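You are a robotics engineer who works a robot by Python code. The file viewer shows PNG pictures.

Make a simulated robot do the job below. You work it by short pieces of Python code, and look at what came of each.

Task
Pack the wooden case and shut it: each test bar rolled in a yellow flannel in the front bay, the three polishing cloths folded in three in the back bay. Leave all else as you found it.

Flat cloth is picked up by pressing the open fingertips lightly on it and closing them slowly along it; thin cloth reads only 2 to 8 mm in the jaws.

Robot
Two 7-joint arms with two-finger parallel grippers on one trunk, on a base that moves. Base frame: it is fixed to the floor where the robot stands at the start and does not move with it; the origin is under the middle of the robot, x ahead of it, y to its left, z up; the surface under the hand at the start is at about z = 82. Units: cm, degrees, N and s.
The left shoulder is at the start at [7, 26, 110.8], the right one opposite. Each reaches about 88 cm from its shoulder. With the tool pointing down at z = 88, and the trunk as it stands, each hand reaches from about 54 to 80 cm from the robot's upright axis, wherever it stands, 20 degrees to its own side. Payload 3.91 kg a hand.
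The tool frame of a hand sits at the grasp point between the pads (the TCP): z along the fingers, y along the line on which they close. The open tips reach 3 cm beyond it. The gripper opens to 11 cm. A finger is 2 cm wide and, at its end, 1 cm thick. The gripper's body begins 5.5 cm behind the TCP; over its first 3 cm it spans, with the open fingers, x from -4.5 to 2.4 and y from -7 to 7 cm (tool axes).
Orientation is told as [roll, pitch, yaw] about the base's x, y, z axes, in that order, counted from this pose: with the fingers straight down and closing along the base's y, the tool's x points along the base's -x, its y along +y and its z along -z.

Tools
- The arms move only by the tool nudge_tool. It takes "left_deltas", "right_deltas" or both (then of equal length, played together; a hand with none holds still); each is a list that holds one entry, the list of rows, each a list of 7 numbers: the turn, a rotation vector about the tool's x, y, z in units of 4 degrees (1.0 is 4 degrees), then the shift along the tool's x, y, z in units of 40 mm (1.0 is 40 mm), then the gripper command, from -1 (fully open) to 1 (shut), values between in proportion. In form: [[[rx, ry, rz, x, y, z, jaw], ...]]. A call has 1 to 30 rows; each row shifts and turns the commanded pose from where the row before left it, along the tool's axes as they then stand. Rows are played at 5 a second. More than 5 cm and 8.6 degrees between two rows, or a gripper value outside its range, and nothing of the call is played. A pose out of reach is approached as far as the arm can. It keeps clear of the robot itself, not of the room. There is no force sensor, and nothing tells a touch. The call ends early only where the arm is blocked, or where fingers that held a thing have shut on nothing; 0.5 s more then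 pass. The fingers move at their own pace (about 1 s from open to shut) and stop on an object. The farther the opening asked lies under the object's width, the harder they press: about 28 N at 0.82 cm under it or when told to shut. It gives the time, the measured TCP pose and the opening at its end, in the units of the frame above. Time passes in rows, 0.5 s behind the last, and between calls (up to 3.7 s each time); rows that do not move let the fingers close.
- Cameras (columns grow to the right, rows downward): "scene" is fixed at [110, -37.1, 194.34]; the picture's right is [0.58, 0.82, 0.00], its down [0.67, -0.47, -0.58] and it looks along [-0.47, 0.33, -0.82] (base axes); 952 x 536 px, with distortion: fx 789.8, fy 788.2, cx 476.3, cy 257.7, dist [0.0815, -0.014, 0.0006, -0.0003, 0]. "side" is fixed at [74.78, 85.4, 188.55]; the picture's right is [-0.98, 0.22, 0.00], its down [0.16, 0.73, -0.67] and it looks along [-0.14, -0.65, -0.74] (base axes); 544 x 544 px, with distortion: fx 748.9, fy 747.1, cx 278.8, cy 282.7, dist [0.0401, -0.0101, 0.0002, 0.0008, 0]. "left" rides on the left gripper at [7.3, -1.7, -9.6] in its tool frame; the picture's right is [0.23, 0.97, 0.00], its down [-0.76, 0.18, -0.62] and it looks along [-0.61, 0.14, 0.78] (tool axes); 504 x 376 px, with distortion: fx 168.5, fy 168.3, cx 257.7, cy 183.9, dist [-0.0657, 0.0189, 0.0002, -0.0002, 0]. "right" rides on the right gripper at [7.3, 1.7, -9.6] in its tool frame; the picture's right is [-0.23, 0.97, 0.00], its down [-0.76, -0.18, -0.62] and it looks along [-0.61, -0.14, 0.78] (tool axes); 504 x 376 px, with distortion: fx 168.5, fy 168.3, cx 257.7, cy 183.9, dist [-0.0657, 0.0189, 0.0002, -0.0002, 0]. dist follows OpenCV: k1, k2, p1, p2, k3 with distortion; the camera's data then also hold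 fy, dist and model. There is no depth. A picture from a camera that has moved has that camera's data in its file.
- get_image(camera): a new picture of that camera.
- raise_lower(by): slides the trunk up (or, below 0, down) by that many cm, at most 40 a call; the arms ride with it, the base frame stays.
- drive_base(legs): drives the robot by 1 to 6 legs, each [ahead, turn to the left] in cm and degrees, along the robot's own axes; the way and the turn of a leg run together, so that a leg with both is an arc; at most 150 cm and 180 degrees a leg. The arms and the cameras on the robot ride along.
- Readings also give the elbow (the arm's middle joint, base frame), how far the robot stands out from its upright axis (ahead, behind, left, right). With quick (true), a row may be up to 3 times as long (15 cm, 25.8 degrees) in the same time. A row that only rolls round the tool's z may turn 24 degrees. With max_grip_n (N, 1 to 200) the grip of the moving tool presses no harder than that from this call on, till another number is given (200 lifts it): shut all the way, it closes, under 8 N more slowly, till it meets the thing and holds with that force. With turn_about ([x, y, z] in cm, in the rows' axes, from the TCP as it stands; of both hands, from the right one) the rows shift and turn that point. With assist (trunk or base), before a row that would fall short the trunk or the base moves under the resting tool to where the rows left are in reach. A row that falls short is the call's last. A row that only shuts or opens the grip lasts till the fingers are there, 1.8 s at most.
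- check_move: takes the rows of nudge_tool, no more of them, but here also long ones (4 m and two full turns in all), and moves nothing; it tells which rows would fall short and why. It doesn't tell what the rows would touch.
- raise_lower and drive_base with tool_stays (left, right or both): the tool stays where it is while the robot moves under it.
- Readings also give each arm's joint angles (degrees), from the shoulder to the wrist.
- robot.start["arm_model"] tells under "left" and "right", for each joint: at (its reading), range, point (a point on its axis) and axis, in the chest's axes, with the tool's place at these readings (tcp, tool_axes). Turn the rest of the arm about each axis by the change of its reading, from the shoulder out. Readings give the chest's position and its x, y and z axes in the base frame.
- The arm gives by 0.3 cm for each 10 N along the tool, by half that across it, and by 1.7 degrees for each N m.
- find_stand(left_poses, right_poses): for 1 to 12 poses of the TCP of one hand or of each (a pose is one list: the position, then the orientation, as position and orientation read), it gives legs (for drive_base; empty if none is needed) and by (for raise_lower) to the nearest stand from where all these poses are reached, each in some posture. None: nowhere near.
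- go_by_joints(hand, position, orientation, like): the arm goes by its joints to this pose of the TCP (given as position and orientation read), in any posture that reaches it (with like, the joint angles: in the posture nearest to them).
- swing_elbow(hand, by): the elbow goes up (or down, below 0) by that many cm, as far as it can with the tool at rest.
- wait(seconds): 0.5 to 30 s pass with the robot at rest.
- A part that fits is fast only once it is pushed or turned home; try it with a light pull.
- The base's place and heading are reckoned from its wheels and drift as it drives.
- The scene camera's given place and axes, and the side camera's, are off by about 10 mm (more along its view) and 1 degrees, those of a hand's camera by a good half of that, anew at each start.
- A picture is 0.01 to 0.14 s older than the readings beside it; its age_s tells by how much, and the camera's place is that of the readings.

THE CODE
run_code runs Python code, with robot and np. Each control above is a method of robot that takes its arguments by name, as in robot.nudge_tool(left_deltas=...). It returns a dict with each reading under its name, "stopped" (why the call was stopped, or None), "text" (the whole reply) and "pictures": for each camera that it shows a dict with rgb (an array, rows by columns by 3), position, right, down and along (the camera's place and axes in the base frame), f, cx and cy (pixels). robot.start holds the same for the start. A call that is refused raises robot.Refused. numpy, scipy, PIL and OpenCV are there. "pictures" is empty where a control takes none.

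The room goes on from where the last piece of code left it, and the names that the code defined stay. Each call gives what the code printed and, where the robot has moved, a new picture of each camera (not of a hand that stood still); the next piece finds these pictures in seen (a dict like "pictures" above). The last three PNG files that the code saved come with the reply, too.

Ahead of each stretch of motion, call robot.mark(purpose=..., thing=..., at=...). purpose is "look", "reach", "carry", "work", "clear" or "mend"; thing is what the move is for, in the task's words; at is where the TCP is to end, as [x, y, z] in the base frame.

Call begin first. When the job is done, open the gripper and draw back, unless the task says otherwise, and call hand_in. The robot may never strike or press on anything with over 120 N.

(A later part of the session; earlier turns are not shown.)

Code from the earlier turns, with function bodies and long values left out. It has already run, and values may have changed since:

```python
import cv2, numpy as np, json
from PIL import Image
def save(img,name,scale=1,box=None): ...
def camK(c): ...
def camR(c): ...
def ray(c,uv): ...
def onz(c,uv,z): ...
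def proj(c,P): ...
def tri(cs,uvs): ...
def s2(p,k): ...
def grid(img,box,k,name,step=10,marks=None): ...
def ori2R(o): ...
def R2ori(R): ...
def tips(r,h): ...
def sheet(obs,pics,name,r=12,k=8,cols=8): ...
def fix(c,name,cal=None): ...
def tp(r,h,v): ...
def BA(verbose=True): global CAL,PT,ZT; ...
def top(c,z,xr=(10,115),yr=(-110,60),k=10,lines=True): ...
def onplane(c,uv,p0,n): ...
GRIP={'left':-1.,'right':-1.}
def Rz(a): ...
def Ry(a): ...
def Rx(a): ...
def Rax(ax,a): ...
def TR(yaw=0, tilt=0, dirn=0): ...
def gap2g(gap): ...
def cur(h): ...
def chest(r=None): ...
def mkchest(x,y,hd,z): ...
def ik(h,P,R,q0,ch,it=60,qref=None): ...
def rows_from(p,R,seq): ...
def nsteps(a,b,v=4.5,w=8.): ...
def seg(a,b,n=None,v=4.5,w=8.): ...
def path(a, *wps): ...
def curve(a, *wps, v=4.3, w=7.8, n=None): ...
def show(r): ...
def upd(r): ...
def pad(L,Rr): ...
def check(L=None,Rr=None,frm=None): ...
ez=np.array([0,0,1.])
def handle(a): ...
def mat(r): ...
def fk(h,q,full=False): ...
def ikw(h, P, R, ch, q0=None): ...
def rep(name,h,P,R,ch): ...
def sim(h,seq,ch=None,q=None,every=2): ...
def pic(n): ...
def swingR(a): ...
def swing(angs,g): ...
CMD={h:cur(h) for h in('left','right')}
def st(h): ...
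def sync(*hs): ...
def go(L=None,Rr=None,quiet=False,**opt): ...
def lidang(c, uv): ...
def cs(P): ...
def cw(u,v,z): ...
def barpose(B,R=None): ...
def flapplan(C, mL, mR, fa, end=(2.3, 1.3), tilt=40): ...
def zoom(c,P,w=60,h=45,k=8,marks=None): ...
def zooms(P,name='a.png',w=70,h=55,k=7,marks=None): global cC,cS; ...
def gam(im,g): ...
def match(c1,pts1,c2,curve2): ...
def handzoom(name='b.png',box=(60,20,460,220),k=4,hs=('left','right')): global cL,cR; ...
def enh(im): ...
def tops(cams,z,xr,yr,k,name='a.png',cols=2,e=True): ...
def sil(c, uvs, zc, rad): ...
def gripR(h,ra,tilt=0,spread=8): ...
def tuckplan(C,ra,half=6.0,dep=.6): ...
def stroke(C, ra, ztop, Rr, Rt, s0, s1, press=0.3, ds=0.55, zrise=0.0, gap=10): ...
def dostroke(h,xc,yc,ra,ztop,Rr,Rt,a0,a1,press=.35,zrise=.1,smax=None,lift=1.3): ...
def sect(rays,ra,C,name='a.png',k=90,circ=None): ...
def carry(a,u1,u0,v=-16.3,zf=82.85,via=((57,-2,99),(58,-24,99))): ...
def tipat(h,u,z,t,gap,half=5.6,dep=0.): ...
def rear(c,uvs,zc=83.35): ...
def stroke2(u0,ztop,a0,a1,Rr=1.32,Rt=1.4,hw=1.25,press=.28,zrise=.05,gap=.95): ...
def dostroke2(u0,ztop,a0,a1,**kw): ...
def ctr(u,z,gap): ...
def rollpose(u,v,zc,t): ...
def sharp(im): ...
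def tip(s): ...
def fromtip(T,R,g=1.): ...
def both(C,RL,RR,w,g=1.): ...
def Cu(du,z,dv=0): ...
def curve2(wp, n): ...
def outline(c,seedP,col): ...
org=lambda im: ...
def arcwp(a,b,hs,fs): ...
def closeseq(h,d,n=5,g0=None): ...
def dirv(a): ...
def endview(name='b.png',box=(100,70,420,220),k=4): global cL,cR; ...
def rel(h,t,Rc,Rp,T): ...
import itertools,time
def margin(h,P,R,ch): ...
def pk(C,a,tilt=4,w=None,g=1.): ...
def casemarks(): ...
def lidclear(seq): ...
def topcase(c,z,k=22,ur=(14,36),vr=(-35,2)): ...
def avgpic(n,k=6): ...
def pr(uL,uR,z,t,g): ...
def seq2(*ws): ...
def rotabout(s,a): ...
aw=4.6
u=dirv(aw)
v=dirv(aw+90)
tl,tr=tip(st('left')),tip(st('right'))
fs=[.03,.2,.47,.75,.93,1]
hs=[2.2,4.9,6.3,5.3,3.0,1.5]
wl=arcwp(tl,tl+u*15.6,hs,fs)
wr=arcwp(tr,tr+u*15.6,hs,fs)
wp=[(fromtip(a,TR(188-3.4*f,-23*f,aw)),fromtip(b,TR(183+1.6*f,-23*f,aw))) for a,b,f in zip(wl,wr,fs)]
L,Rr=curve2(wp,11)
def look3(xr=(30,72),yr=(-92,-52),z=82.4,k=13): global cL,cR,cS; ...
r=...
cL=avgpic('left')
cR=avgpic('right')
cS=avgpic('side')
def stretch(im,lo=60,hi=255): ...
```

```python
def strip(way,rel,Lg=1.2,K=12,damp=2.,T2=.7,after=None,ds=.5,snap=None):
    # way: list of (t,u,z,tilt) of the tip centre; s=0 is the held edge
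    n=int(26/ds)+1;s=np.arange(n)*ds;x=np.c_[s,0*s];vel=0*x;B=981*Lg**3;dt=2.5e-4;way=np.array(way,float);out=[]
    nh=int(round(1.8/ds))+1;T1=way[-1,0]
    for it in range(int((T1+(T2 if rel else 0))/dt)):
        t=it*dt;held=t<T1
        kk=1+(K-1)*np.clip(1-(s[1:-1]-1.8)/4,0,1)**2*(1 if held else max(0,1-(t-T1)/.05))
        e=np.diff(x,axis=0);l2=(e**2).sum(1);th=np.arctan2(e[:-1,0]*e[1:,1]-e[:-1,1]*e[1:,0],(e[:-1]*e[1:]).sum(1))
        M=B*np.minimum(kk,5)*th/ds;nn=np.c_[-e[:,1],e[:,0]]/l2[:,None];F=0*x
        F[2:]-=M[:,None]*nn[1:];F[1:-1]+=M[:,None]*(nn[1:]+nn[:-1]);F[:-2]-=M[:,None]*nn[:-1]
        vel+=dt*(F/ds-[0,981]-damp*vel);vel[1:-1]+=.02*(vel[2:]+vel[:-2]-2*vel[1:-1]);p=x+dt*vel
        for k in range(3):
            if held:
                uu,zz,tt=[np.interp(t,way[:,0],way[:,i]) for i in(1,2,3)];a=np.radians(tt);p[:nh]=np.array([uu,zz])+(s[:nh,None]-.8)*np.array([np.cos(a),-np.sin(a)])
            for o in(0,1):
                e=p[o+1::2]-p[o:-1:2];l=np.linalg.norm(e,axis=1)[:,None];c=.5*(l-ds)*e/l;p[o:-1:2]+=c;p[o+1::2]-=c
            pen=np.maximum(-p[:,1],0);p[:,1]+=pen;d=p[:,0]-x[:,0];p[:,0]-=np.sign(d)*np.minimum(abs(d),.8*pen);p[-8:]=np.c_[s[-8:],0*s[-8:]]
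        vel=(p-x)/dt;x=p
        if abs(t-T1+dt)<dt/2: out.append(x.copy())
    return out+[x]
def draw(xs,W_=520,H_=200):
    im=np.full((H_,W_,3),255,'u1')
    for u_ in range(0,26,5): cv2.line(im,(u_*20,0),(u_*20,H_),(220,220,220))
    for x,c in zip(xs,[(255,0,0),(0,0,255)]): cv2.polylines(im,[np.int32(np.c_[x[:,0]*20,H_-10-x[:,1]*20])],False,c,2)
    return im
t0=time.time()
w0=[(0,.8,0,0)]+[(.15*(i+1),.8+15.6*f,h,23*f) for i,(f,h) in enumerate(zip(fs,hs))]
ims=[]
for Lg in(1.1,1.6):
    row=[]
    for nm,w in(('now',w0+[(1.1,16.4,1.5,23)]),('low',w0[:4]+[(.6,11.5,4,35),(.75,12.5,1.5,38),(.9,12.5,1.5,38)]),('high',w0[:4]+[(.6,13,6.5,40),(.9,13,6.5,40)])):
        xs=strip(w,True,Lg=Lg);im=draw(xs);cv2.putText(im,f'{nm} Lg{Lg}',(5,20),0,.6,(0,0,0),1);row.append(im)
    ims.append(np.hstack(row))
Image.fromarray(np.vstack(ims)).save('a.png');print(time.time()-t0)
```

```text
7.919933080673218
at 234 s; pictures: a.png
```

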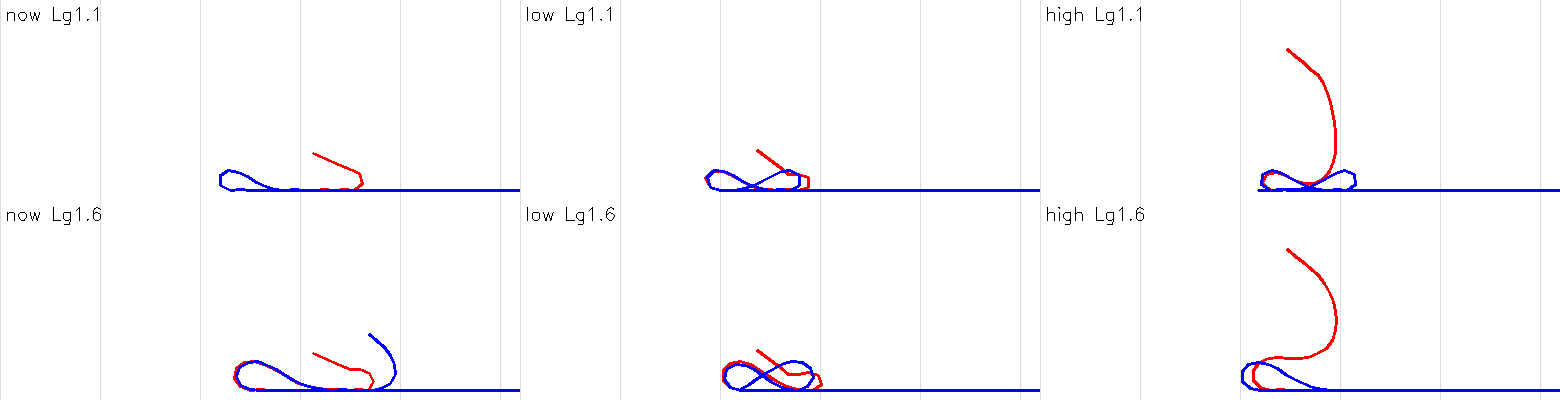

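```python
tl,tr=tip(st('left')),tip(st('right'));Wd=np.linalg.norm(tl-tr);O=(tl+tr)/2-u*16.4;O[2]=82;dv=(tl-tr)/Wd;print(O,Wd)
def ed(a,h,t=0,g=1.,dw=0,da=0,side=0):
    C=O+u*a+ez*h+v*side;R=TR(180+aw,t,aw);return fromtip(C+dv*(Wd+dw)/2+u*da/2,R,g),fromtip(C-dv*(Wd+dw)/2-u*da/2,R,g)
def chain(*parts):
    keep=dict(CMD),dict(GRIP);L=[];Rr=[]
    try:
        for wp,n in parts:
            a,b=curve2(wp,n);L+=a;Rr+=b
            for h,s in(('left',a),('right',b)): CMD[h]=s[-1][:2];GRIP[h]=s[-1][2]
    finally: CMD.update(keep[0]);GRIP.update(keep[1])
    return L,Rr
L,Rr=chain(([ed(15.5,9,-20),ed(10,22,-18,side=-.5),ed(3,30,-18,side=-1),ed(0,31,-18,side=-1)],11),([ed(0,31,-18,side=-1)],2))
L2,R2=L,Rr
sim('left',L,every=4);sim('right',Rr,every=4)
r=check(L,Rr)
if 'every row' in r['text']:
    robot.mark(purpose='mend',thing='white polishing cloth',at=[float(x) for x in Rr[-1][0]])
    r=go(L[:11],Rr[:11],quiet=True)
```

```text
[ 36.69 -73.49  82.  ] 16.228213685109736
1 [ 53.17 -64.02  89.54] err 0.0 m 24 [  85    4 -118   77  -60   23    2] [ 55. -43. 126.]
5 [ 49.56 -64.56 101.98] err 0.0 m 23 [ 100    8 -113   98  -61   24   19] [ 56. -41. 136.]
9 [ 42.44 -65.77 112.96] err 0.0 m 26 [ 113    7 -105  114  -58   31   39] [ 53. -41. 145.]
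13 [ 36.96 -66.33 115.85] err 0.0 m 23 [ 117    5 -100  121  -54   31   51] [ 52. -43. 148.]
1 [ 54.63 -80.18  89.54] err 0.0 m 15 [  86   -5 -130   57  -69   33  -45] [ 45. -88. 127.]
5 [ 51.02 -80.72 101.98] err 0.0 m 18 [ 104    5 -124   89  -66   32  -27] [ 43. -95. 139.]
9 [ 43.9  -81.93 112.96] err 0.0 m 21 [ 120   14 -120  112  -63   37  -14] [ 38. -99. 149.]
13 [ 38.42 -82.49 115.85] err 0.0 m 19 [ 125   19 -116  125  -62   38   -5] [  35. -102.  151.]
every row is in reach
left miss [ 0.15 -0.05  0.01] 0.5 gap 0.26
right miss [ 0.18  0.14 -0.  ] 0.5 gap 0.26
at 237 s; pictures: scene, right, left, side
```

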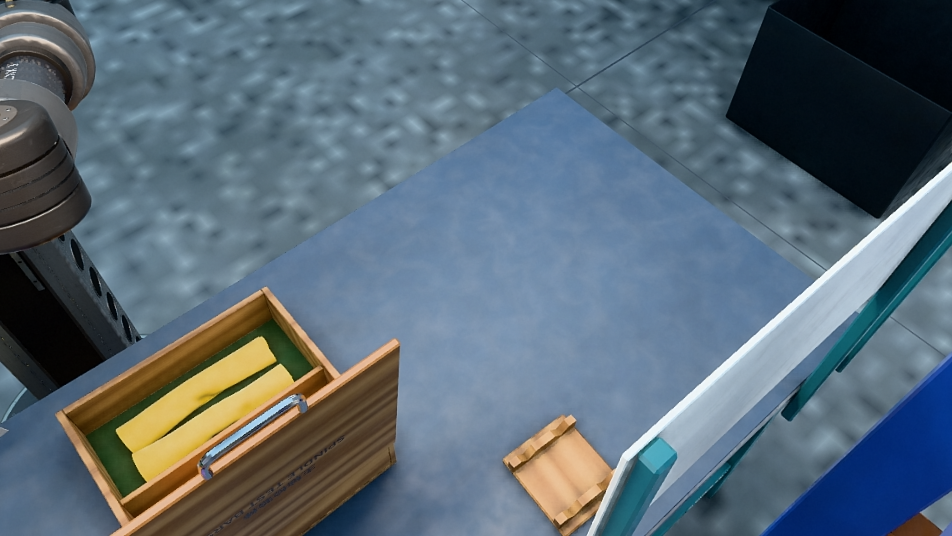

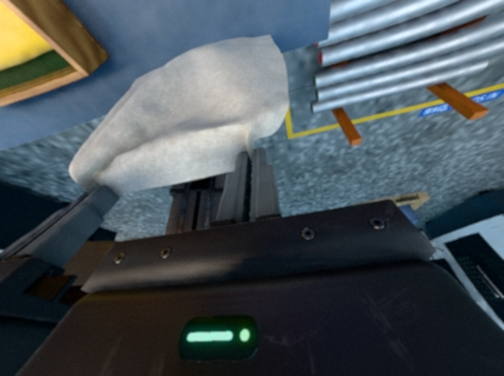

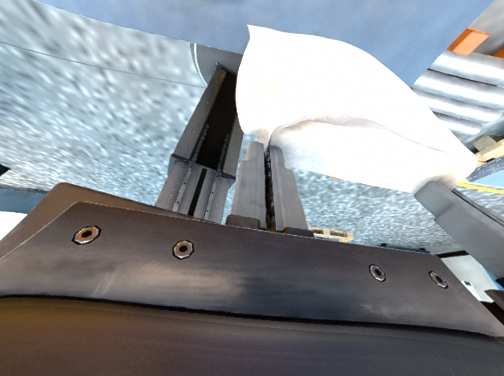

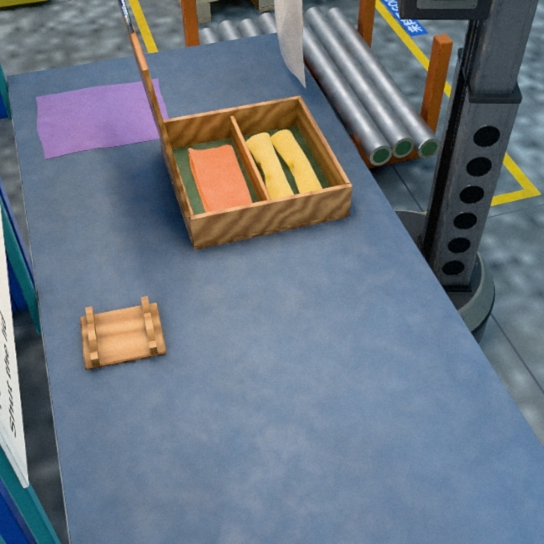

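```python
cL=pic('left');cR=pic('right');cS=pic('side');cC=pic('scene')
Image.fromarray(np.vstack([grid(stretch(cL['rgb'],60),(200,10,500,200),4,None,step=20),grid(stretch(cR['rgb'],30,220),(40,20,340,210),4,None,step=20)])).save('a.png')
grid(cS['rgb'],(260,0,330,100),8,'b.png')
```

```text
at 241 s; pictures: a.png, b.png
```

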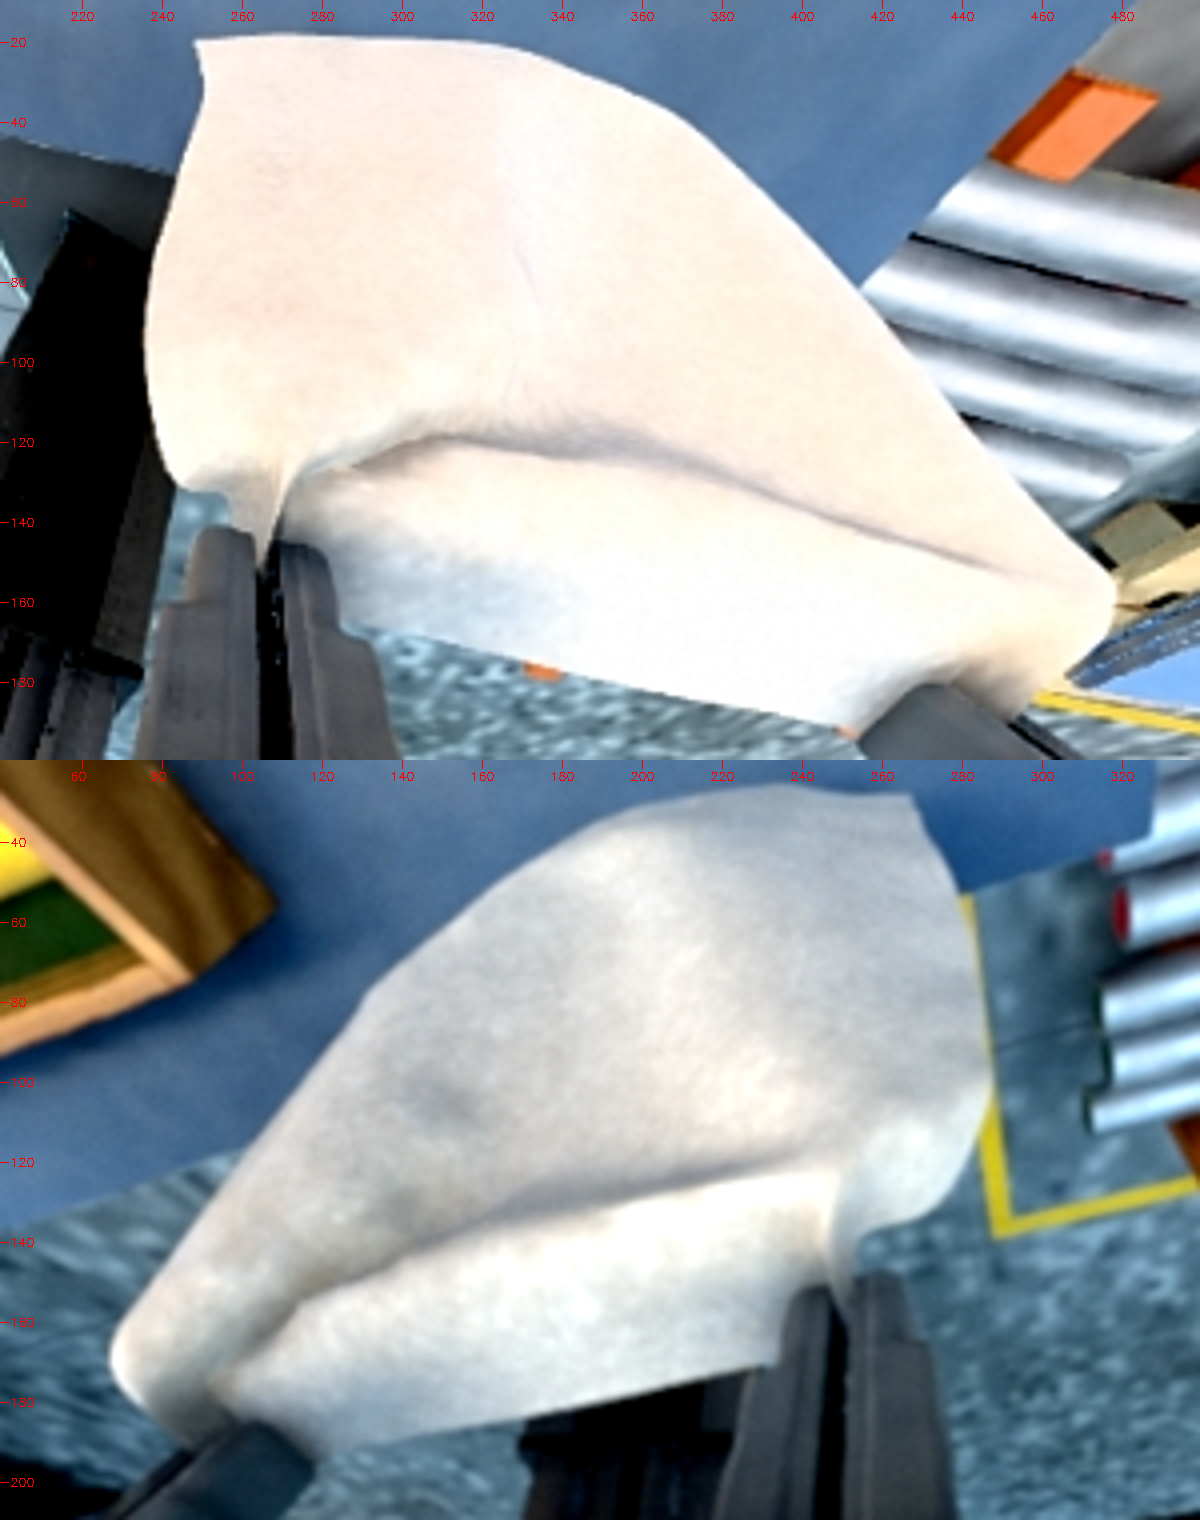

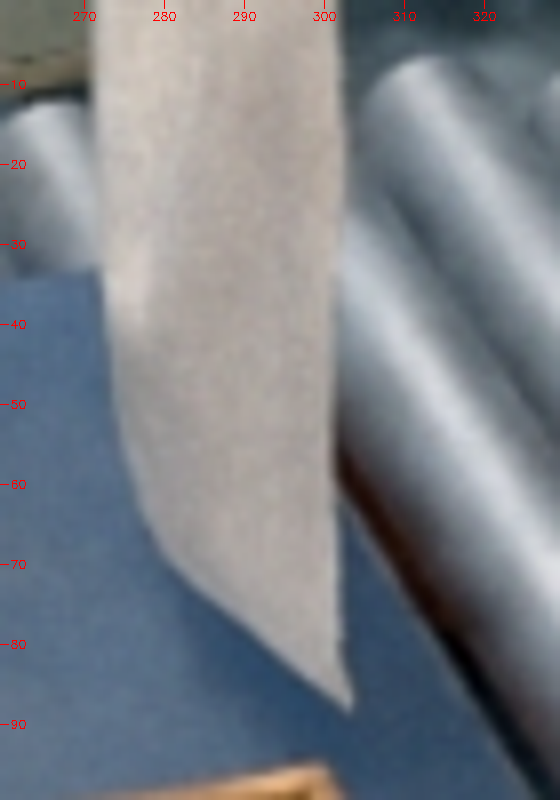

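```python
cS2=dict(cS);cS2['position']=np.array(cS['position'])+[.85,.1,0]
BL=tri([cS2,cL],[(303.5,88.5),(248,19.5)]);print(BL,(BL[0]-O)@u)
L,Rr=chain(([ed(1.5,27.5,-15,side=-1),ed(6,23.5,-12,side=-1),ed(13,17,-8,side=-1),ed(20,10.5,-3,side=-1),ed(23.5,6.5,0,side=-1)],11),)
sim('left',L,every=5);sim('right',Rr,every=5)
r=check(L,Rr)
if 'every row' in r['text']:
    robot.mark(purpose='work',thing='white polishing cloth',at=[float(x) for x in Rr[-1][0]])
    r=go(L,Rr,quiet=True);look3();grid(cS['rgb'],(160,20,330,130),8,'b.png')
```

```text
(array([ 38.04, -61.84,  87.86]), array([0.09, 0.09])) 2.2808268619064576
1 [ 37.99 -66.24 112.95] err 0.0 m 23 [112   4 -99 121 -60  26  49] [ 53. -43. 145.]
6 [ 48.91 -65.37 102.45] err 0.0 m 24 [ 104    4 -115  106  -60   15   28] [ 55. -43. 139.]
11 [ 59.46 -64.52  91.5 ] err 0.0 m 22 [  89    3 -118   81  -62    3    6] [ 56. -44. 129.]
1 [ 39.45 -82.41 112.95] err 0.0 m 19 [ 120   19 -114  125  -64   31   -5] [  37. -103.  148.]
6 [ 50.37 -81.53 102.45] err 0.0 m 21 [ 106   12 -121  102  -63   18  -20] [ 42. -99. 140.]
11 [ 60.92 -80.68  91.5 ] err 0.0 m 22 [  89    4 -119   69  -62    8  -40] [ 44. -94. 128.]
every row is in reach
left miss [ 0.01 -0.1   0.04] 0.1 gap 0.26
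right miss [0.04 0.09 0.  ] 0.5 gap 0.26
at 244 s; pictures: scene, right, left, side, a.png, b.png
```

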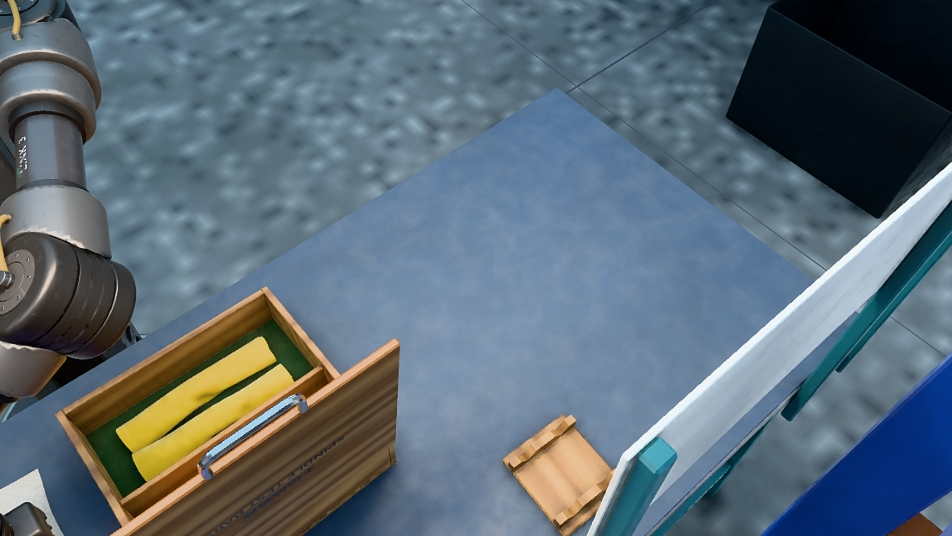

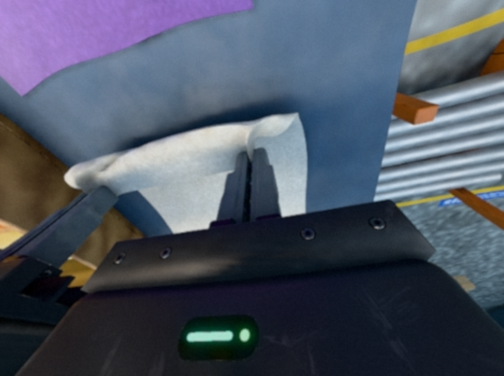

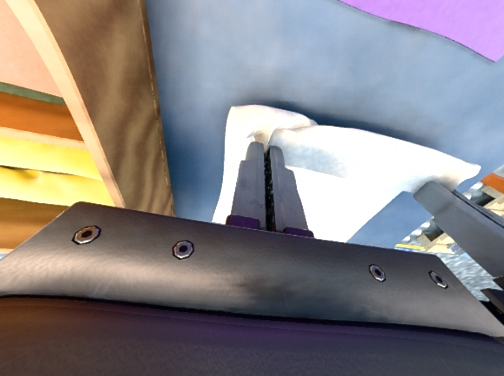

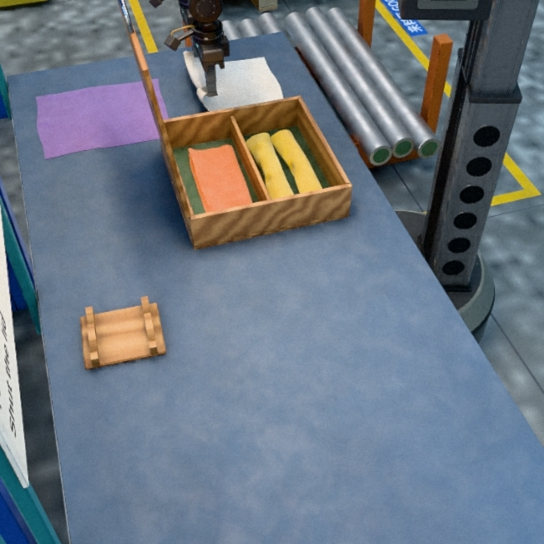

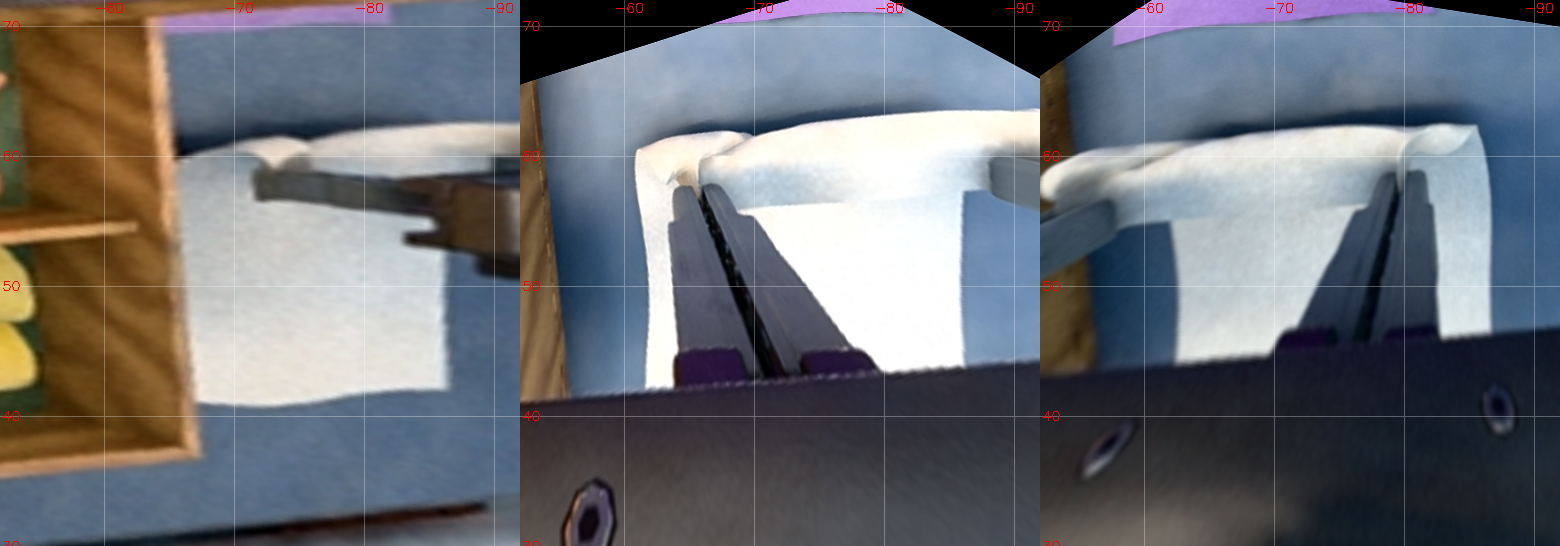

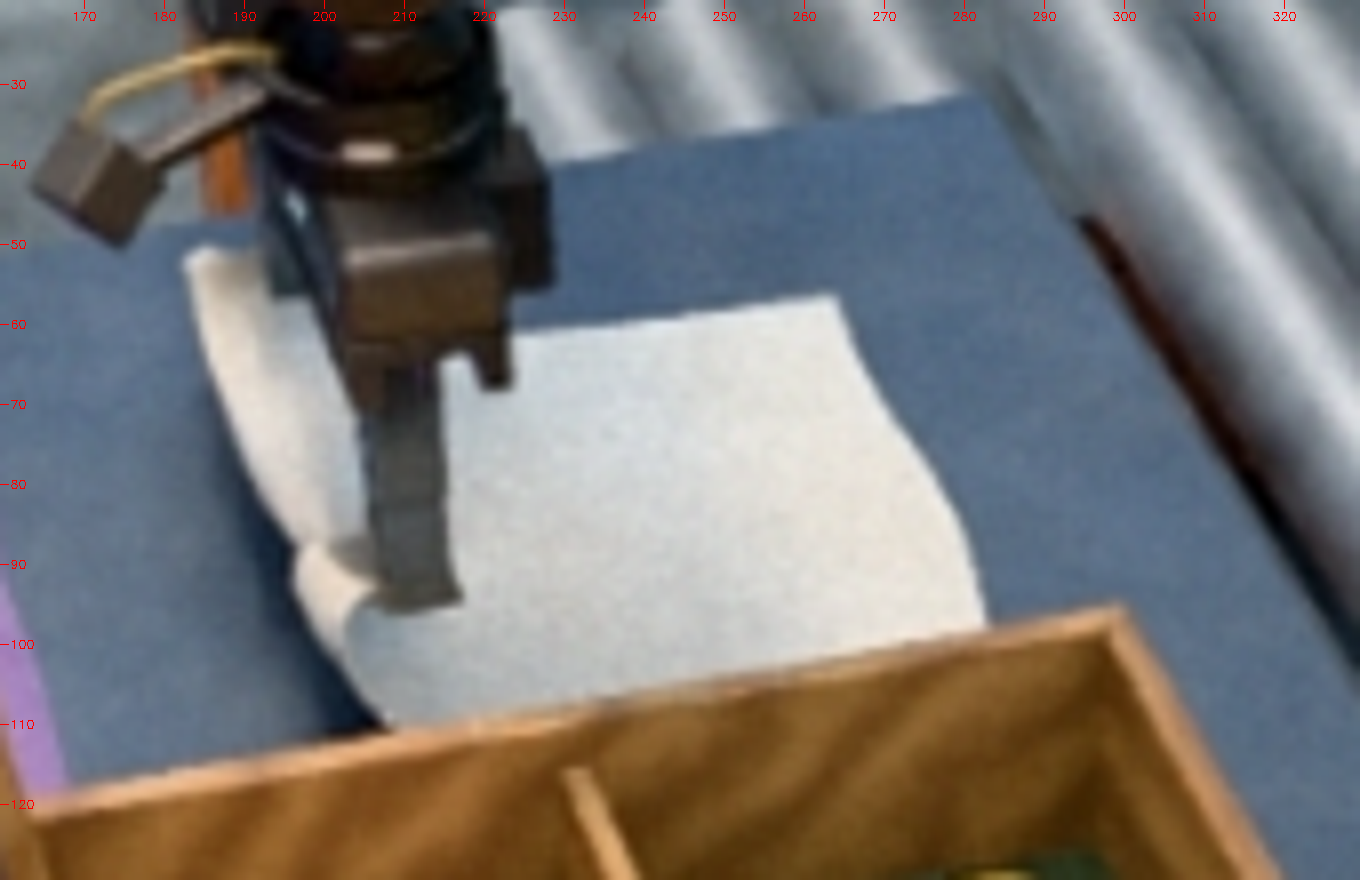

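```python
cC=pic('scene');print(onz(cC,[(38,469)],82.15),onz(cS,[(264,56.5)],82.15))
L,Rr=chain(([ed(21.5,5.2,0,side=-1.3),ed(18.5,2.9,0,side=-1.6),ed(16.6,1.2,0,side=-1.8),ed(16.2,.55,0,side=-1.85)],6),)
r=go(L,Rr,quiet=True);look3();grid(cS['rgb'],(160,20,330,130),8,'b.png')
```

```text
[[ 41.06 -61.87  82.15]] [[ 41.96 -86.71  82.15]]
left miss [-0.04 -0.17  0.08] 0.1 gap 0.26
right miss [0.07 0.04 0.08] 0.5 gap 0.26
at 246 s; pictures: scene, right, left, side, a.png, b.png
```

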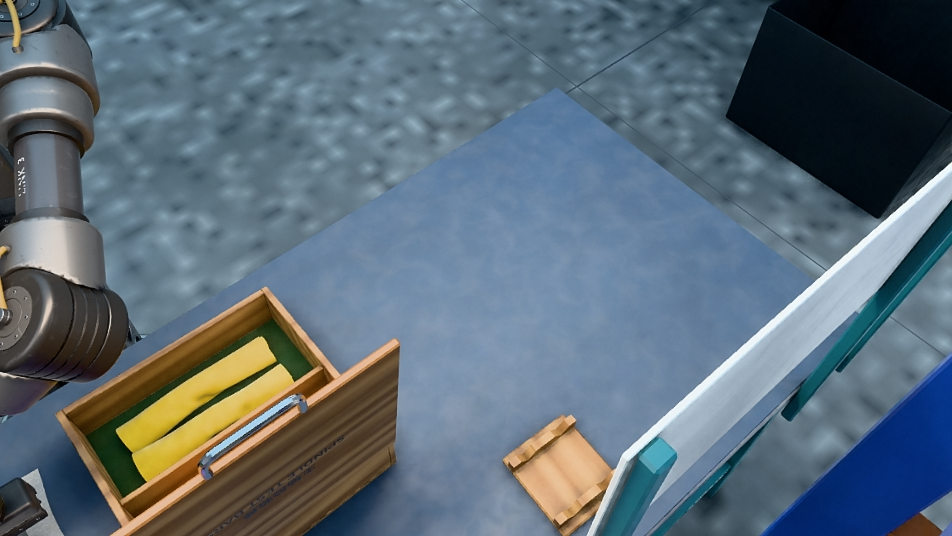

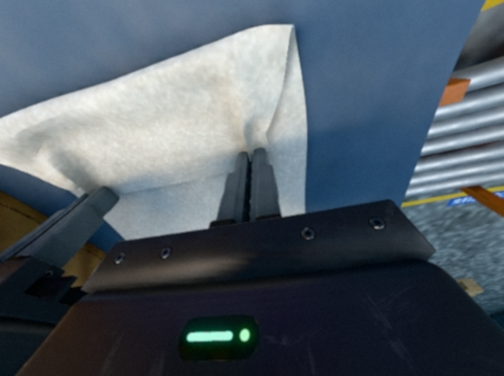

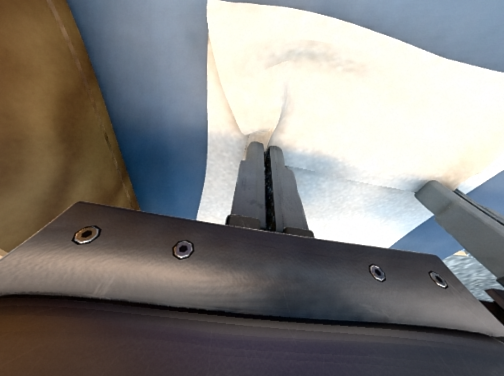

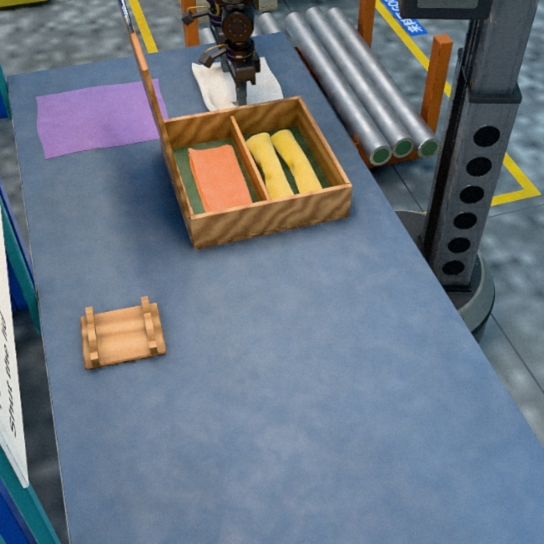

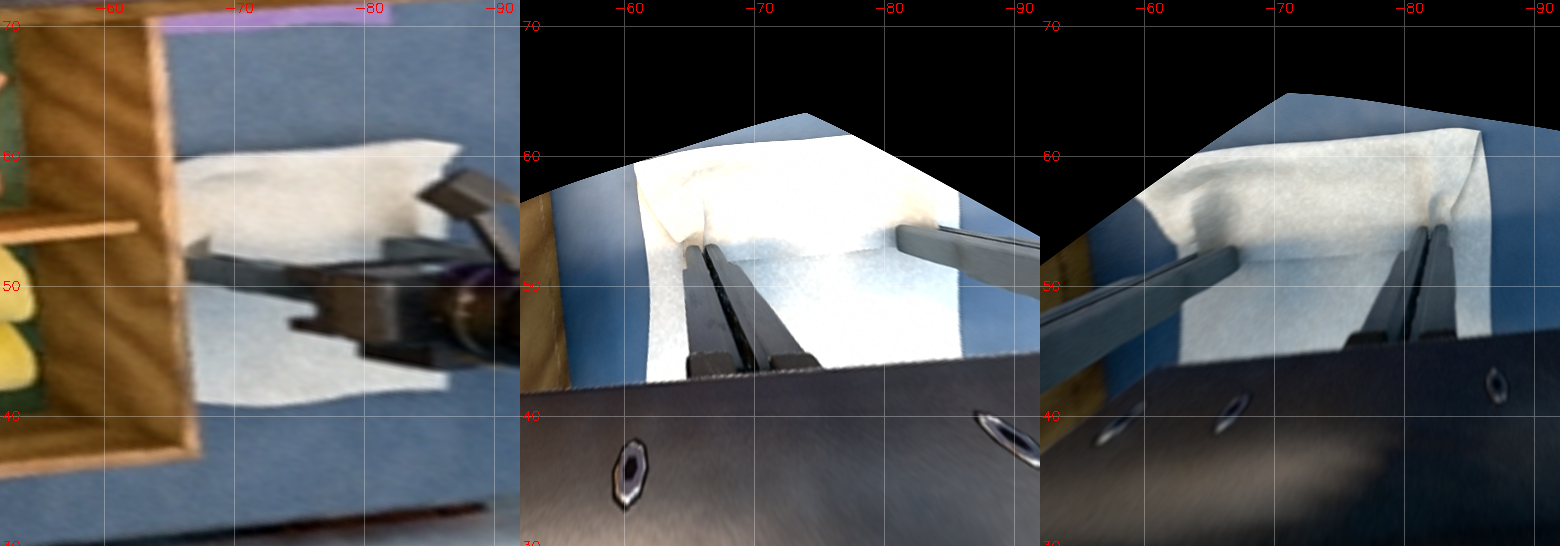

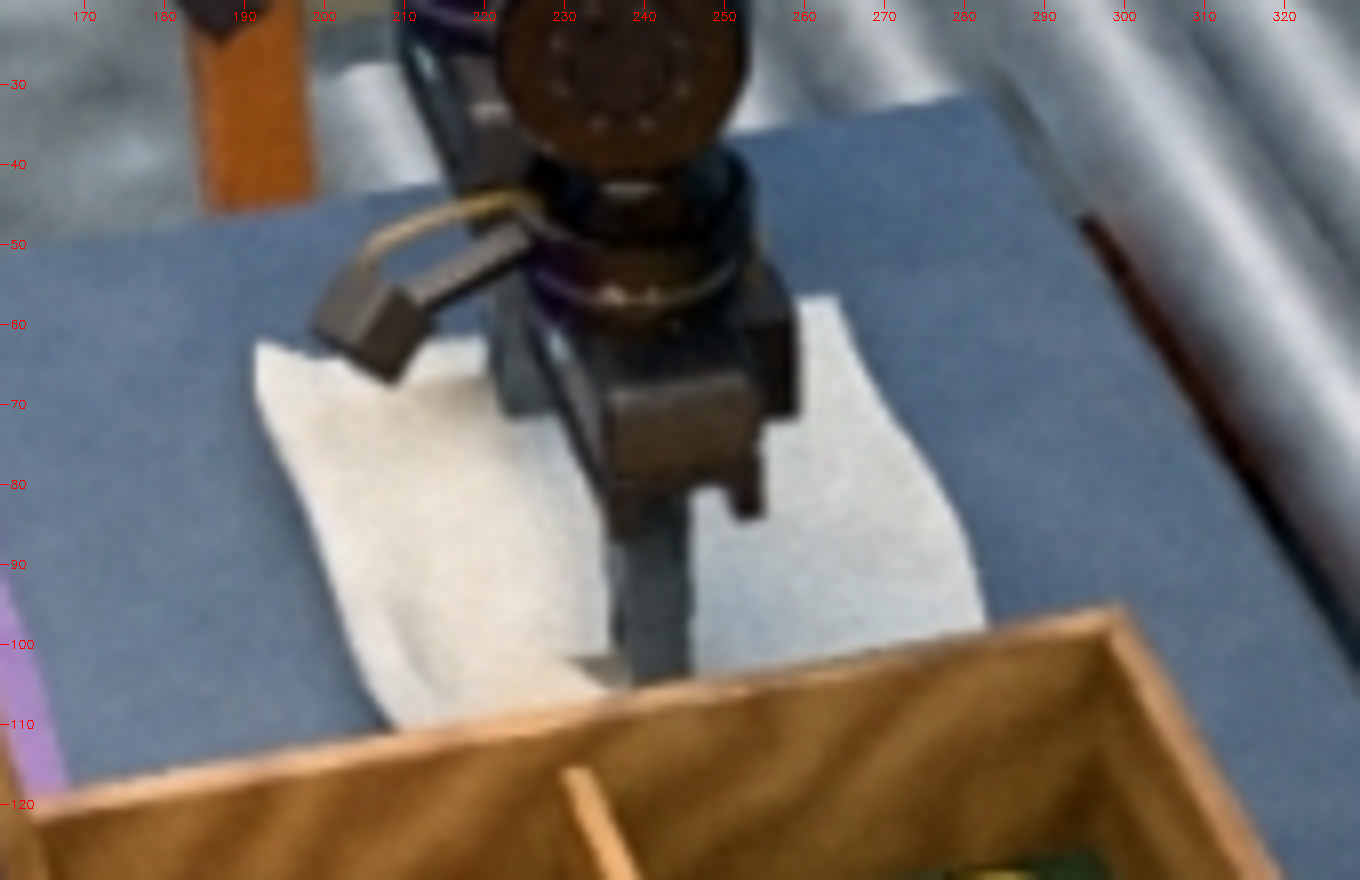

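```python
g=gap2g(3.4);g4=gap2g(4.2)
L,Rr=chain(([ed(16.2,.38,0,side=-1.85,g=gap2g(1.4),dw=.6)],1),([ed(16.2,.38,0,side=-1.85,g=g4,dw=2.7)],4),([ed(16.2,.5,0,side=-1.85,g=g4,dw=2.9)],1))
aL,aR=9,2;RLp=TR(aL-90,-5,aL);RRp=TR(aR+90,-5,aR)
TL=np.array([59.5,-62.6,0]);TRr=np.array([61.5,-84.2,0])
L+=curve(L[-1],(L[-1][0]+[.6,0,2.6],TR(184.6+10),g4),fromtip([57.5,-63.3,86.5],TR(245,-2,5),g),fromtip(TL+ez*84.6,RLp,g),n=13)
Rr+=curve(Rr[-1],(Rr[-1][0]+[.6,0,2.6],TR(184.6-10),g4),fromtip([59,-83.7,86.5],TR(125,-2,5),g),fromtip(TRr+ez*84.6,RRp,g),n=13)
def maxrow(h,s): a=np.array(rows_from(*CMD[h],s));return round(np.linalg.norm(a[:,:3],axis=1).max()*4,1),round(np.linalg.norm(a[:,3:6],axis=1).max()*4,1)
print(maxrow('left',L),maxrow('right',Rr),lidclear(L));sim('left',L,every=9);sim('right',Rr,every=9)
r=check(L,Rr)
if 'every row' in r['text']:
    robot.mark(purpose='reach',thing='white polishing cloth',at=[float(x) for x in TRr+ez*85.2])
    r=go(L,Rr,quiet=True);look3();endview(box=(60,60,460,220),k=3)
```

```text
(np.float64(7.3), np.float64(2.2)) (np.float64(7.1), np.float64(2.2)) 9.0
1 [ 52.22 -65.65  85.38] err 0.0 m 23 [  81    1 -118   86  -61   -7   13] [ 55. -45. 124.]
10 [ 54.47 -64.22  89.  ] err 0.0 m 20 [  85    4 -115   88  -64   -4   40] [ 56. -43. 126.]
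19 [ 59.76 -62.56  87.59] err 0.0 m 20 [  82    6 -114   74  -64    4   91] [ 56. -42. 125.]
1 [ 53.74 -82.41  85.38] err 0.0 m 26 [  83   11 -121   84  -58   -4  -34] [ 43. -99. 125.]
10 [ 56.04 -83.58  88.99] err 0.0 m 20 [  84   12 -115   80  -64   -1  -10] [ 42. -99. 126.]
19 [ 61.76 -84.19  87.59] err 0.0 m 17 [  82    2 -118   51  -67   14   38] [ 44. -92. 124.]
every row is in reach
left miss [ 0.06 -0.1  -0.03] 0.2 gap 3.59
right miss [-0.06 -0.03  0.03] 0.1 gap 3.46
at 251 s; pictures: scene, right, left, side, a.png, b.png
```

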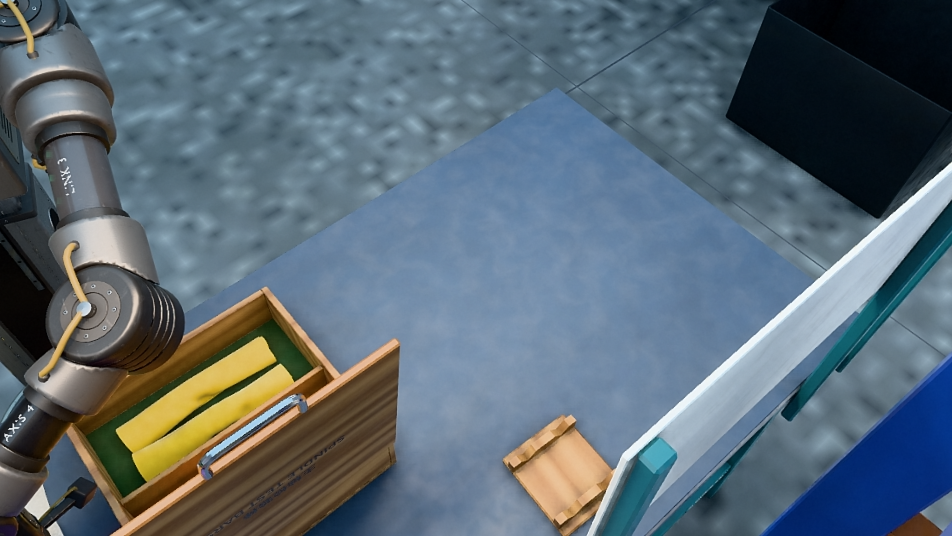

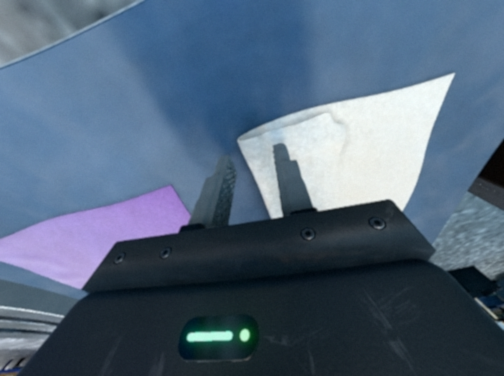

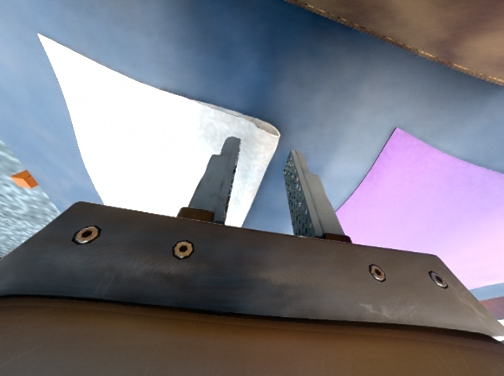

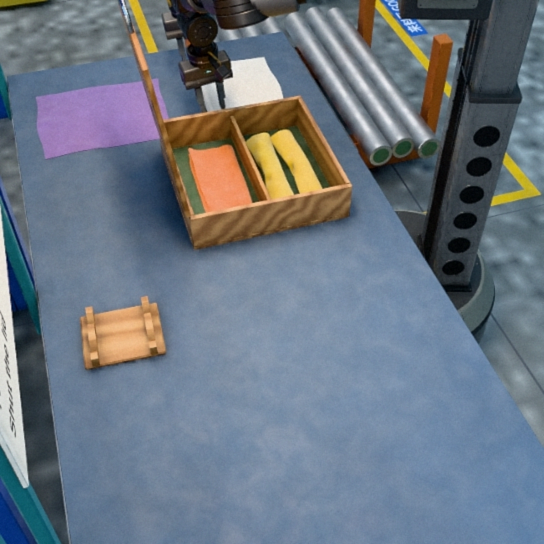

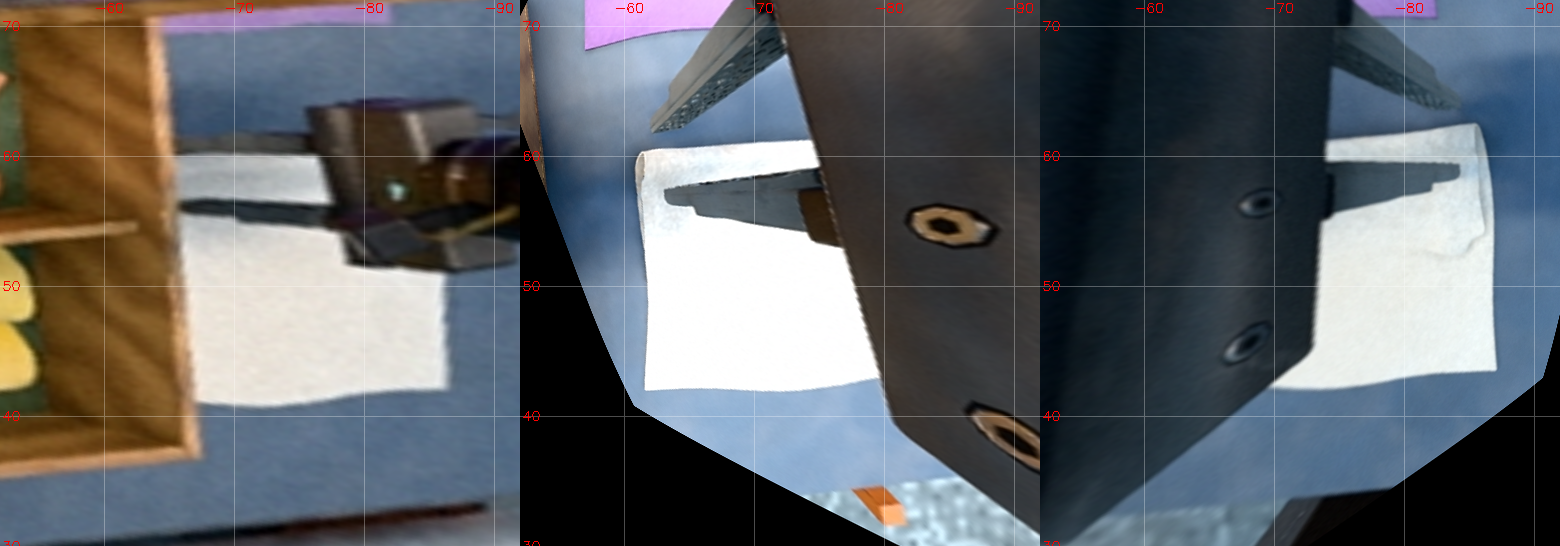

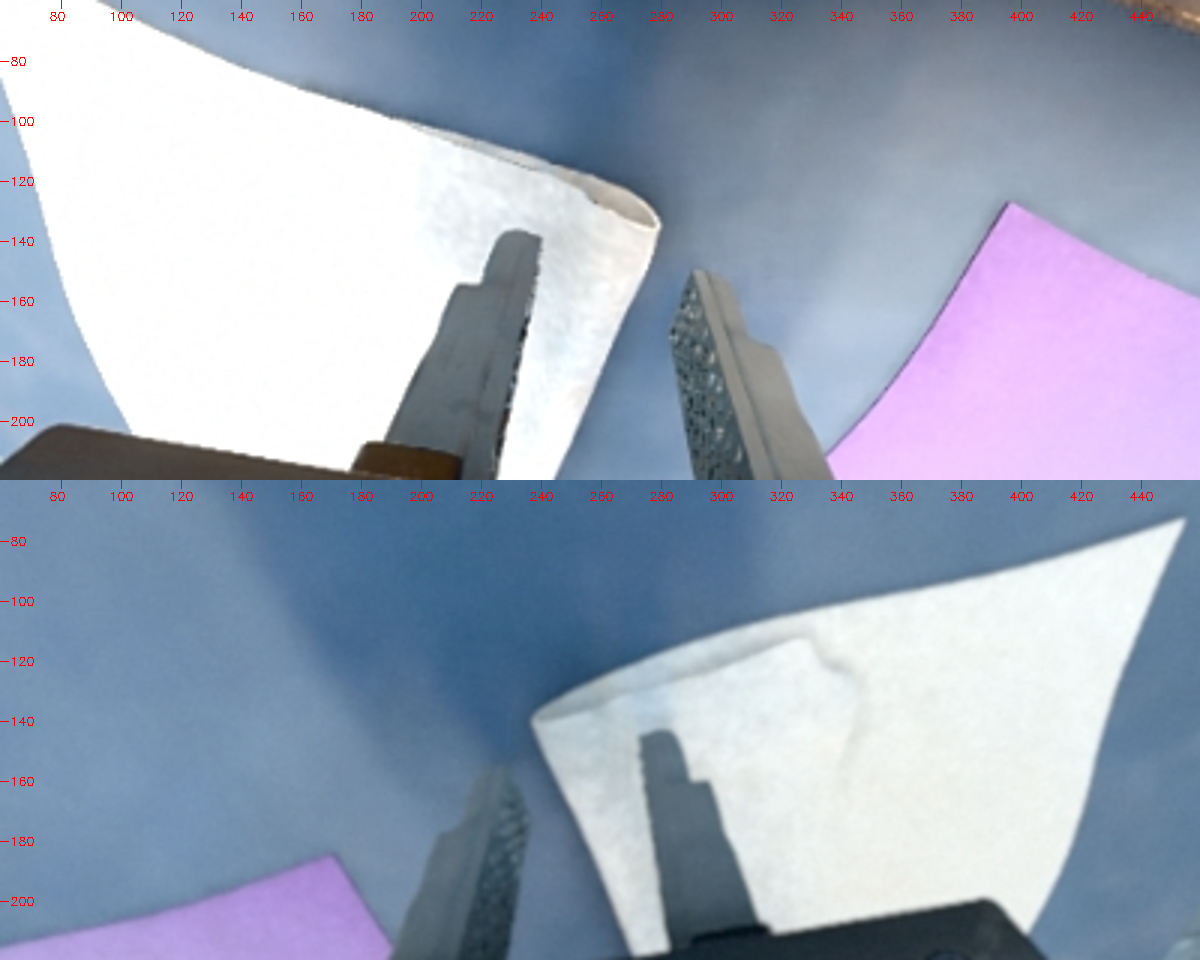

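```python
aL,aR=5,3.5;RLp=TR(aL-90,-5,aL);RRp=TR(aR+90,-5,aR)
TL=np.array([59.85,-62.35,81.98]);TRr=np.array([61.8,-84.2,82.03])
L=path(st('left'),fromtip(TL+[0,0,.6],RLp,g)+(1,),fromtip(TL,RLp,g)+(1,))
Rr=path(st('right'),fromtip(TRr+[0,0,.6],RRp,g)+(1,),fromtip(TRr,RRp,g)+(1,))
r=go(L,Rr,quiet=True)
cL0,cR0=pic('left'),pic('right')
r=go(closeseq('left',-dirv(aL)*1.4,6),closeseq('right',-dirv(aR)*1.4,6),quiet=True)
def pairview(box=(190,105,330,205),k=5):
    global cL,cR
    cL,cR=pic('left'),pic('right')
    Image.fromarray(np.vstack([np.hstack([grid(c['rgb'],box,k,None,step=20) for c in cc]) for cc in((cL0,cL),(cR0,cR))])).save('b.png')
pairview()
```

```text
left miss [ 0.04 -0.06  0.24] 0.2 gap 3.59
right miss [-0.05 -0.01  0.27] 0.3 gap 3.51
left miss [ 0.24 -0.41  0.43] 0.6 gap 0.34
right miss [0.13 0.11 0.26] 0.3 gap 0.81
at 253 s; pictures: scene, right, left, side, b.png
```

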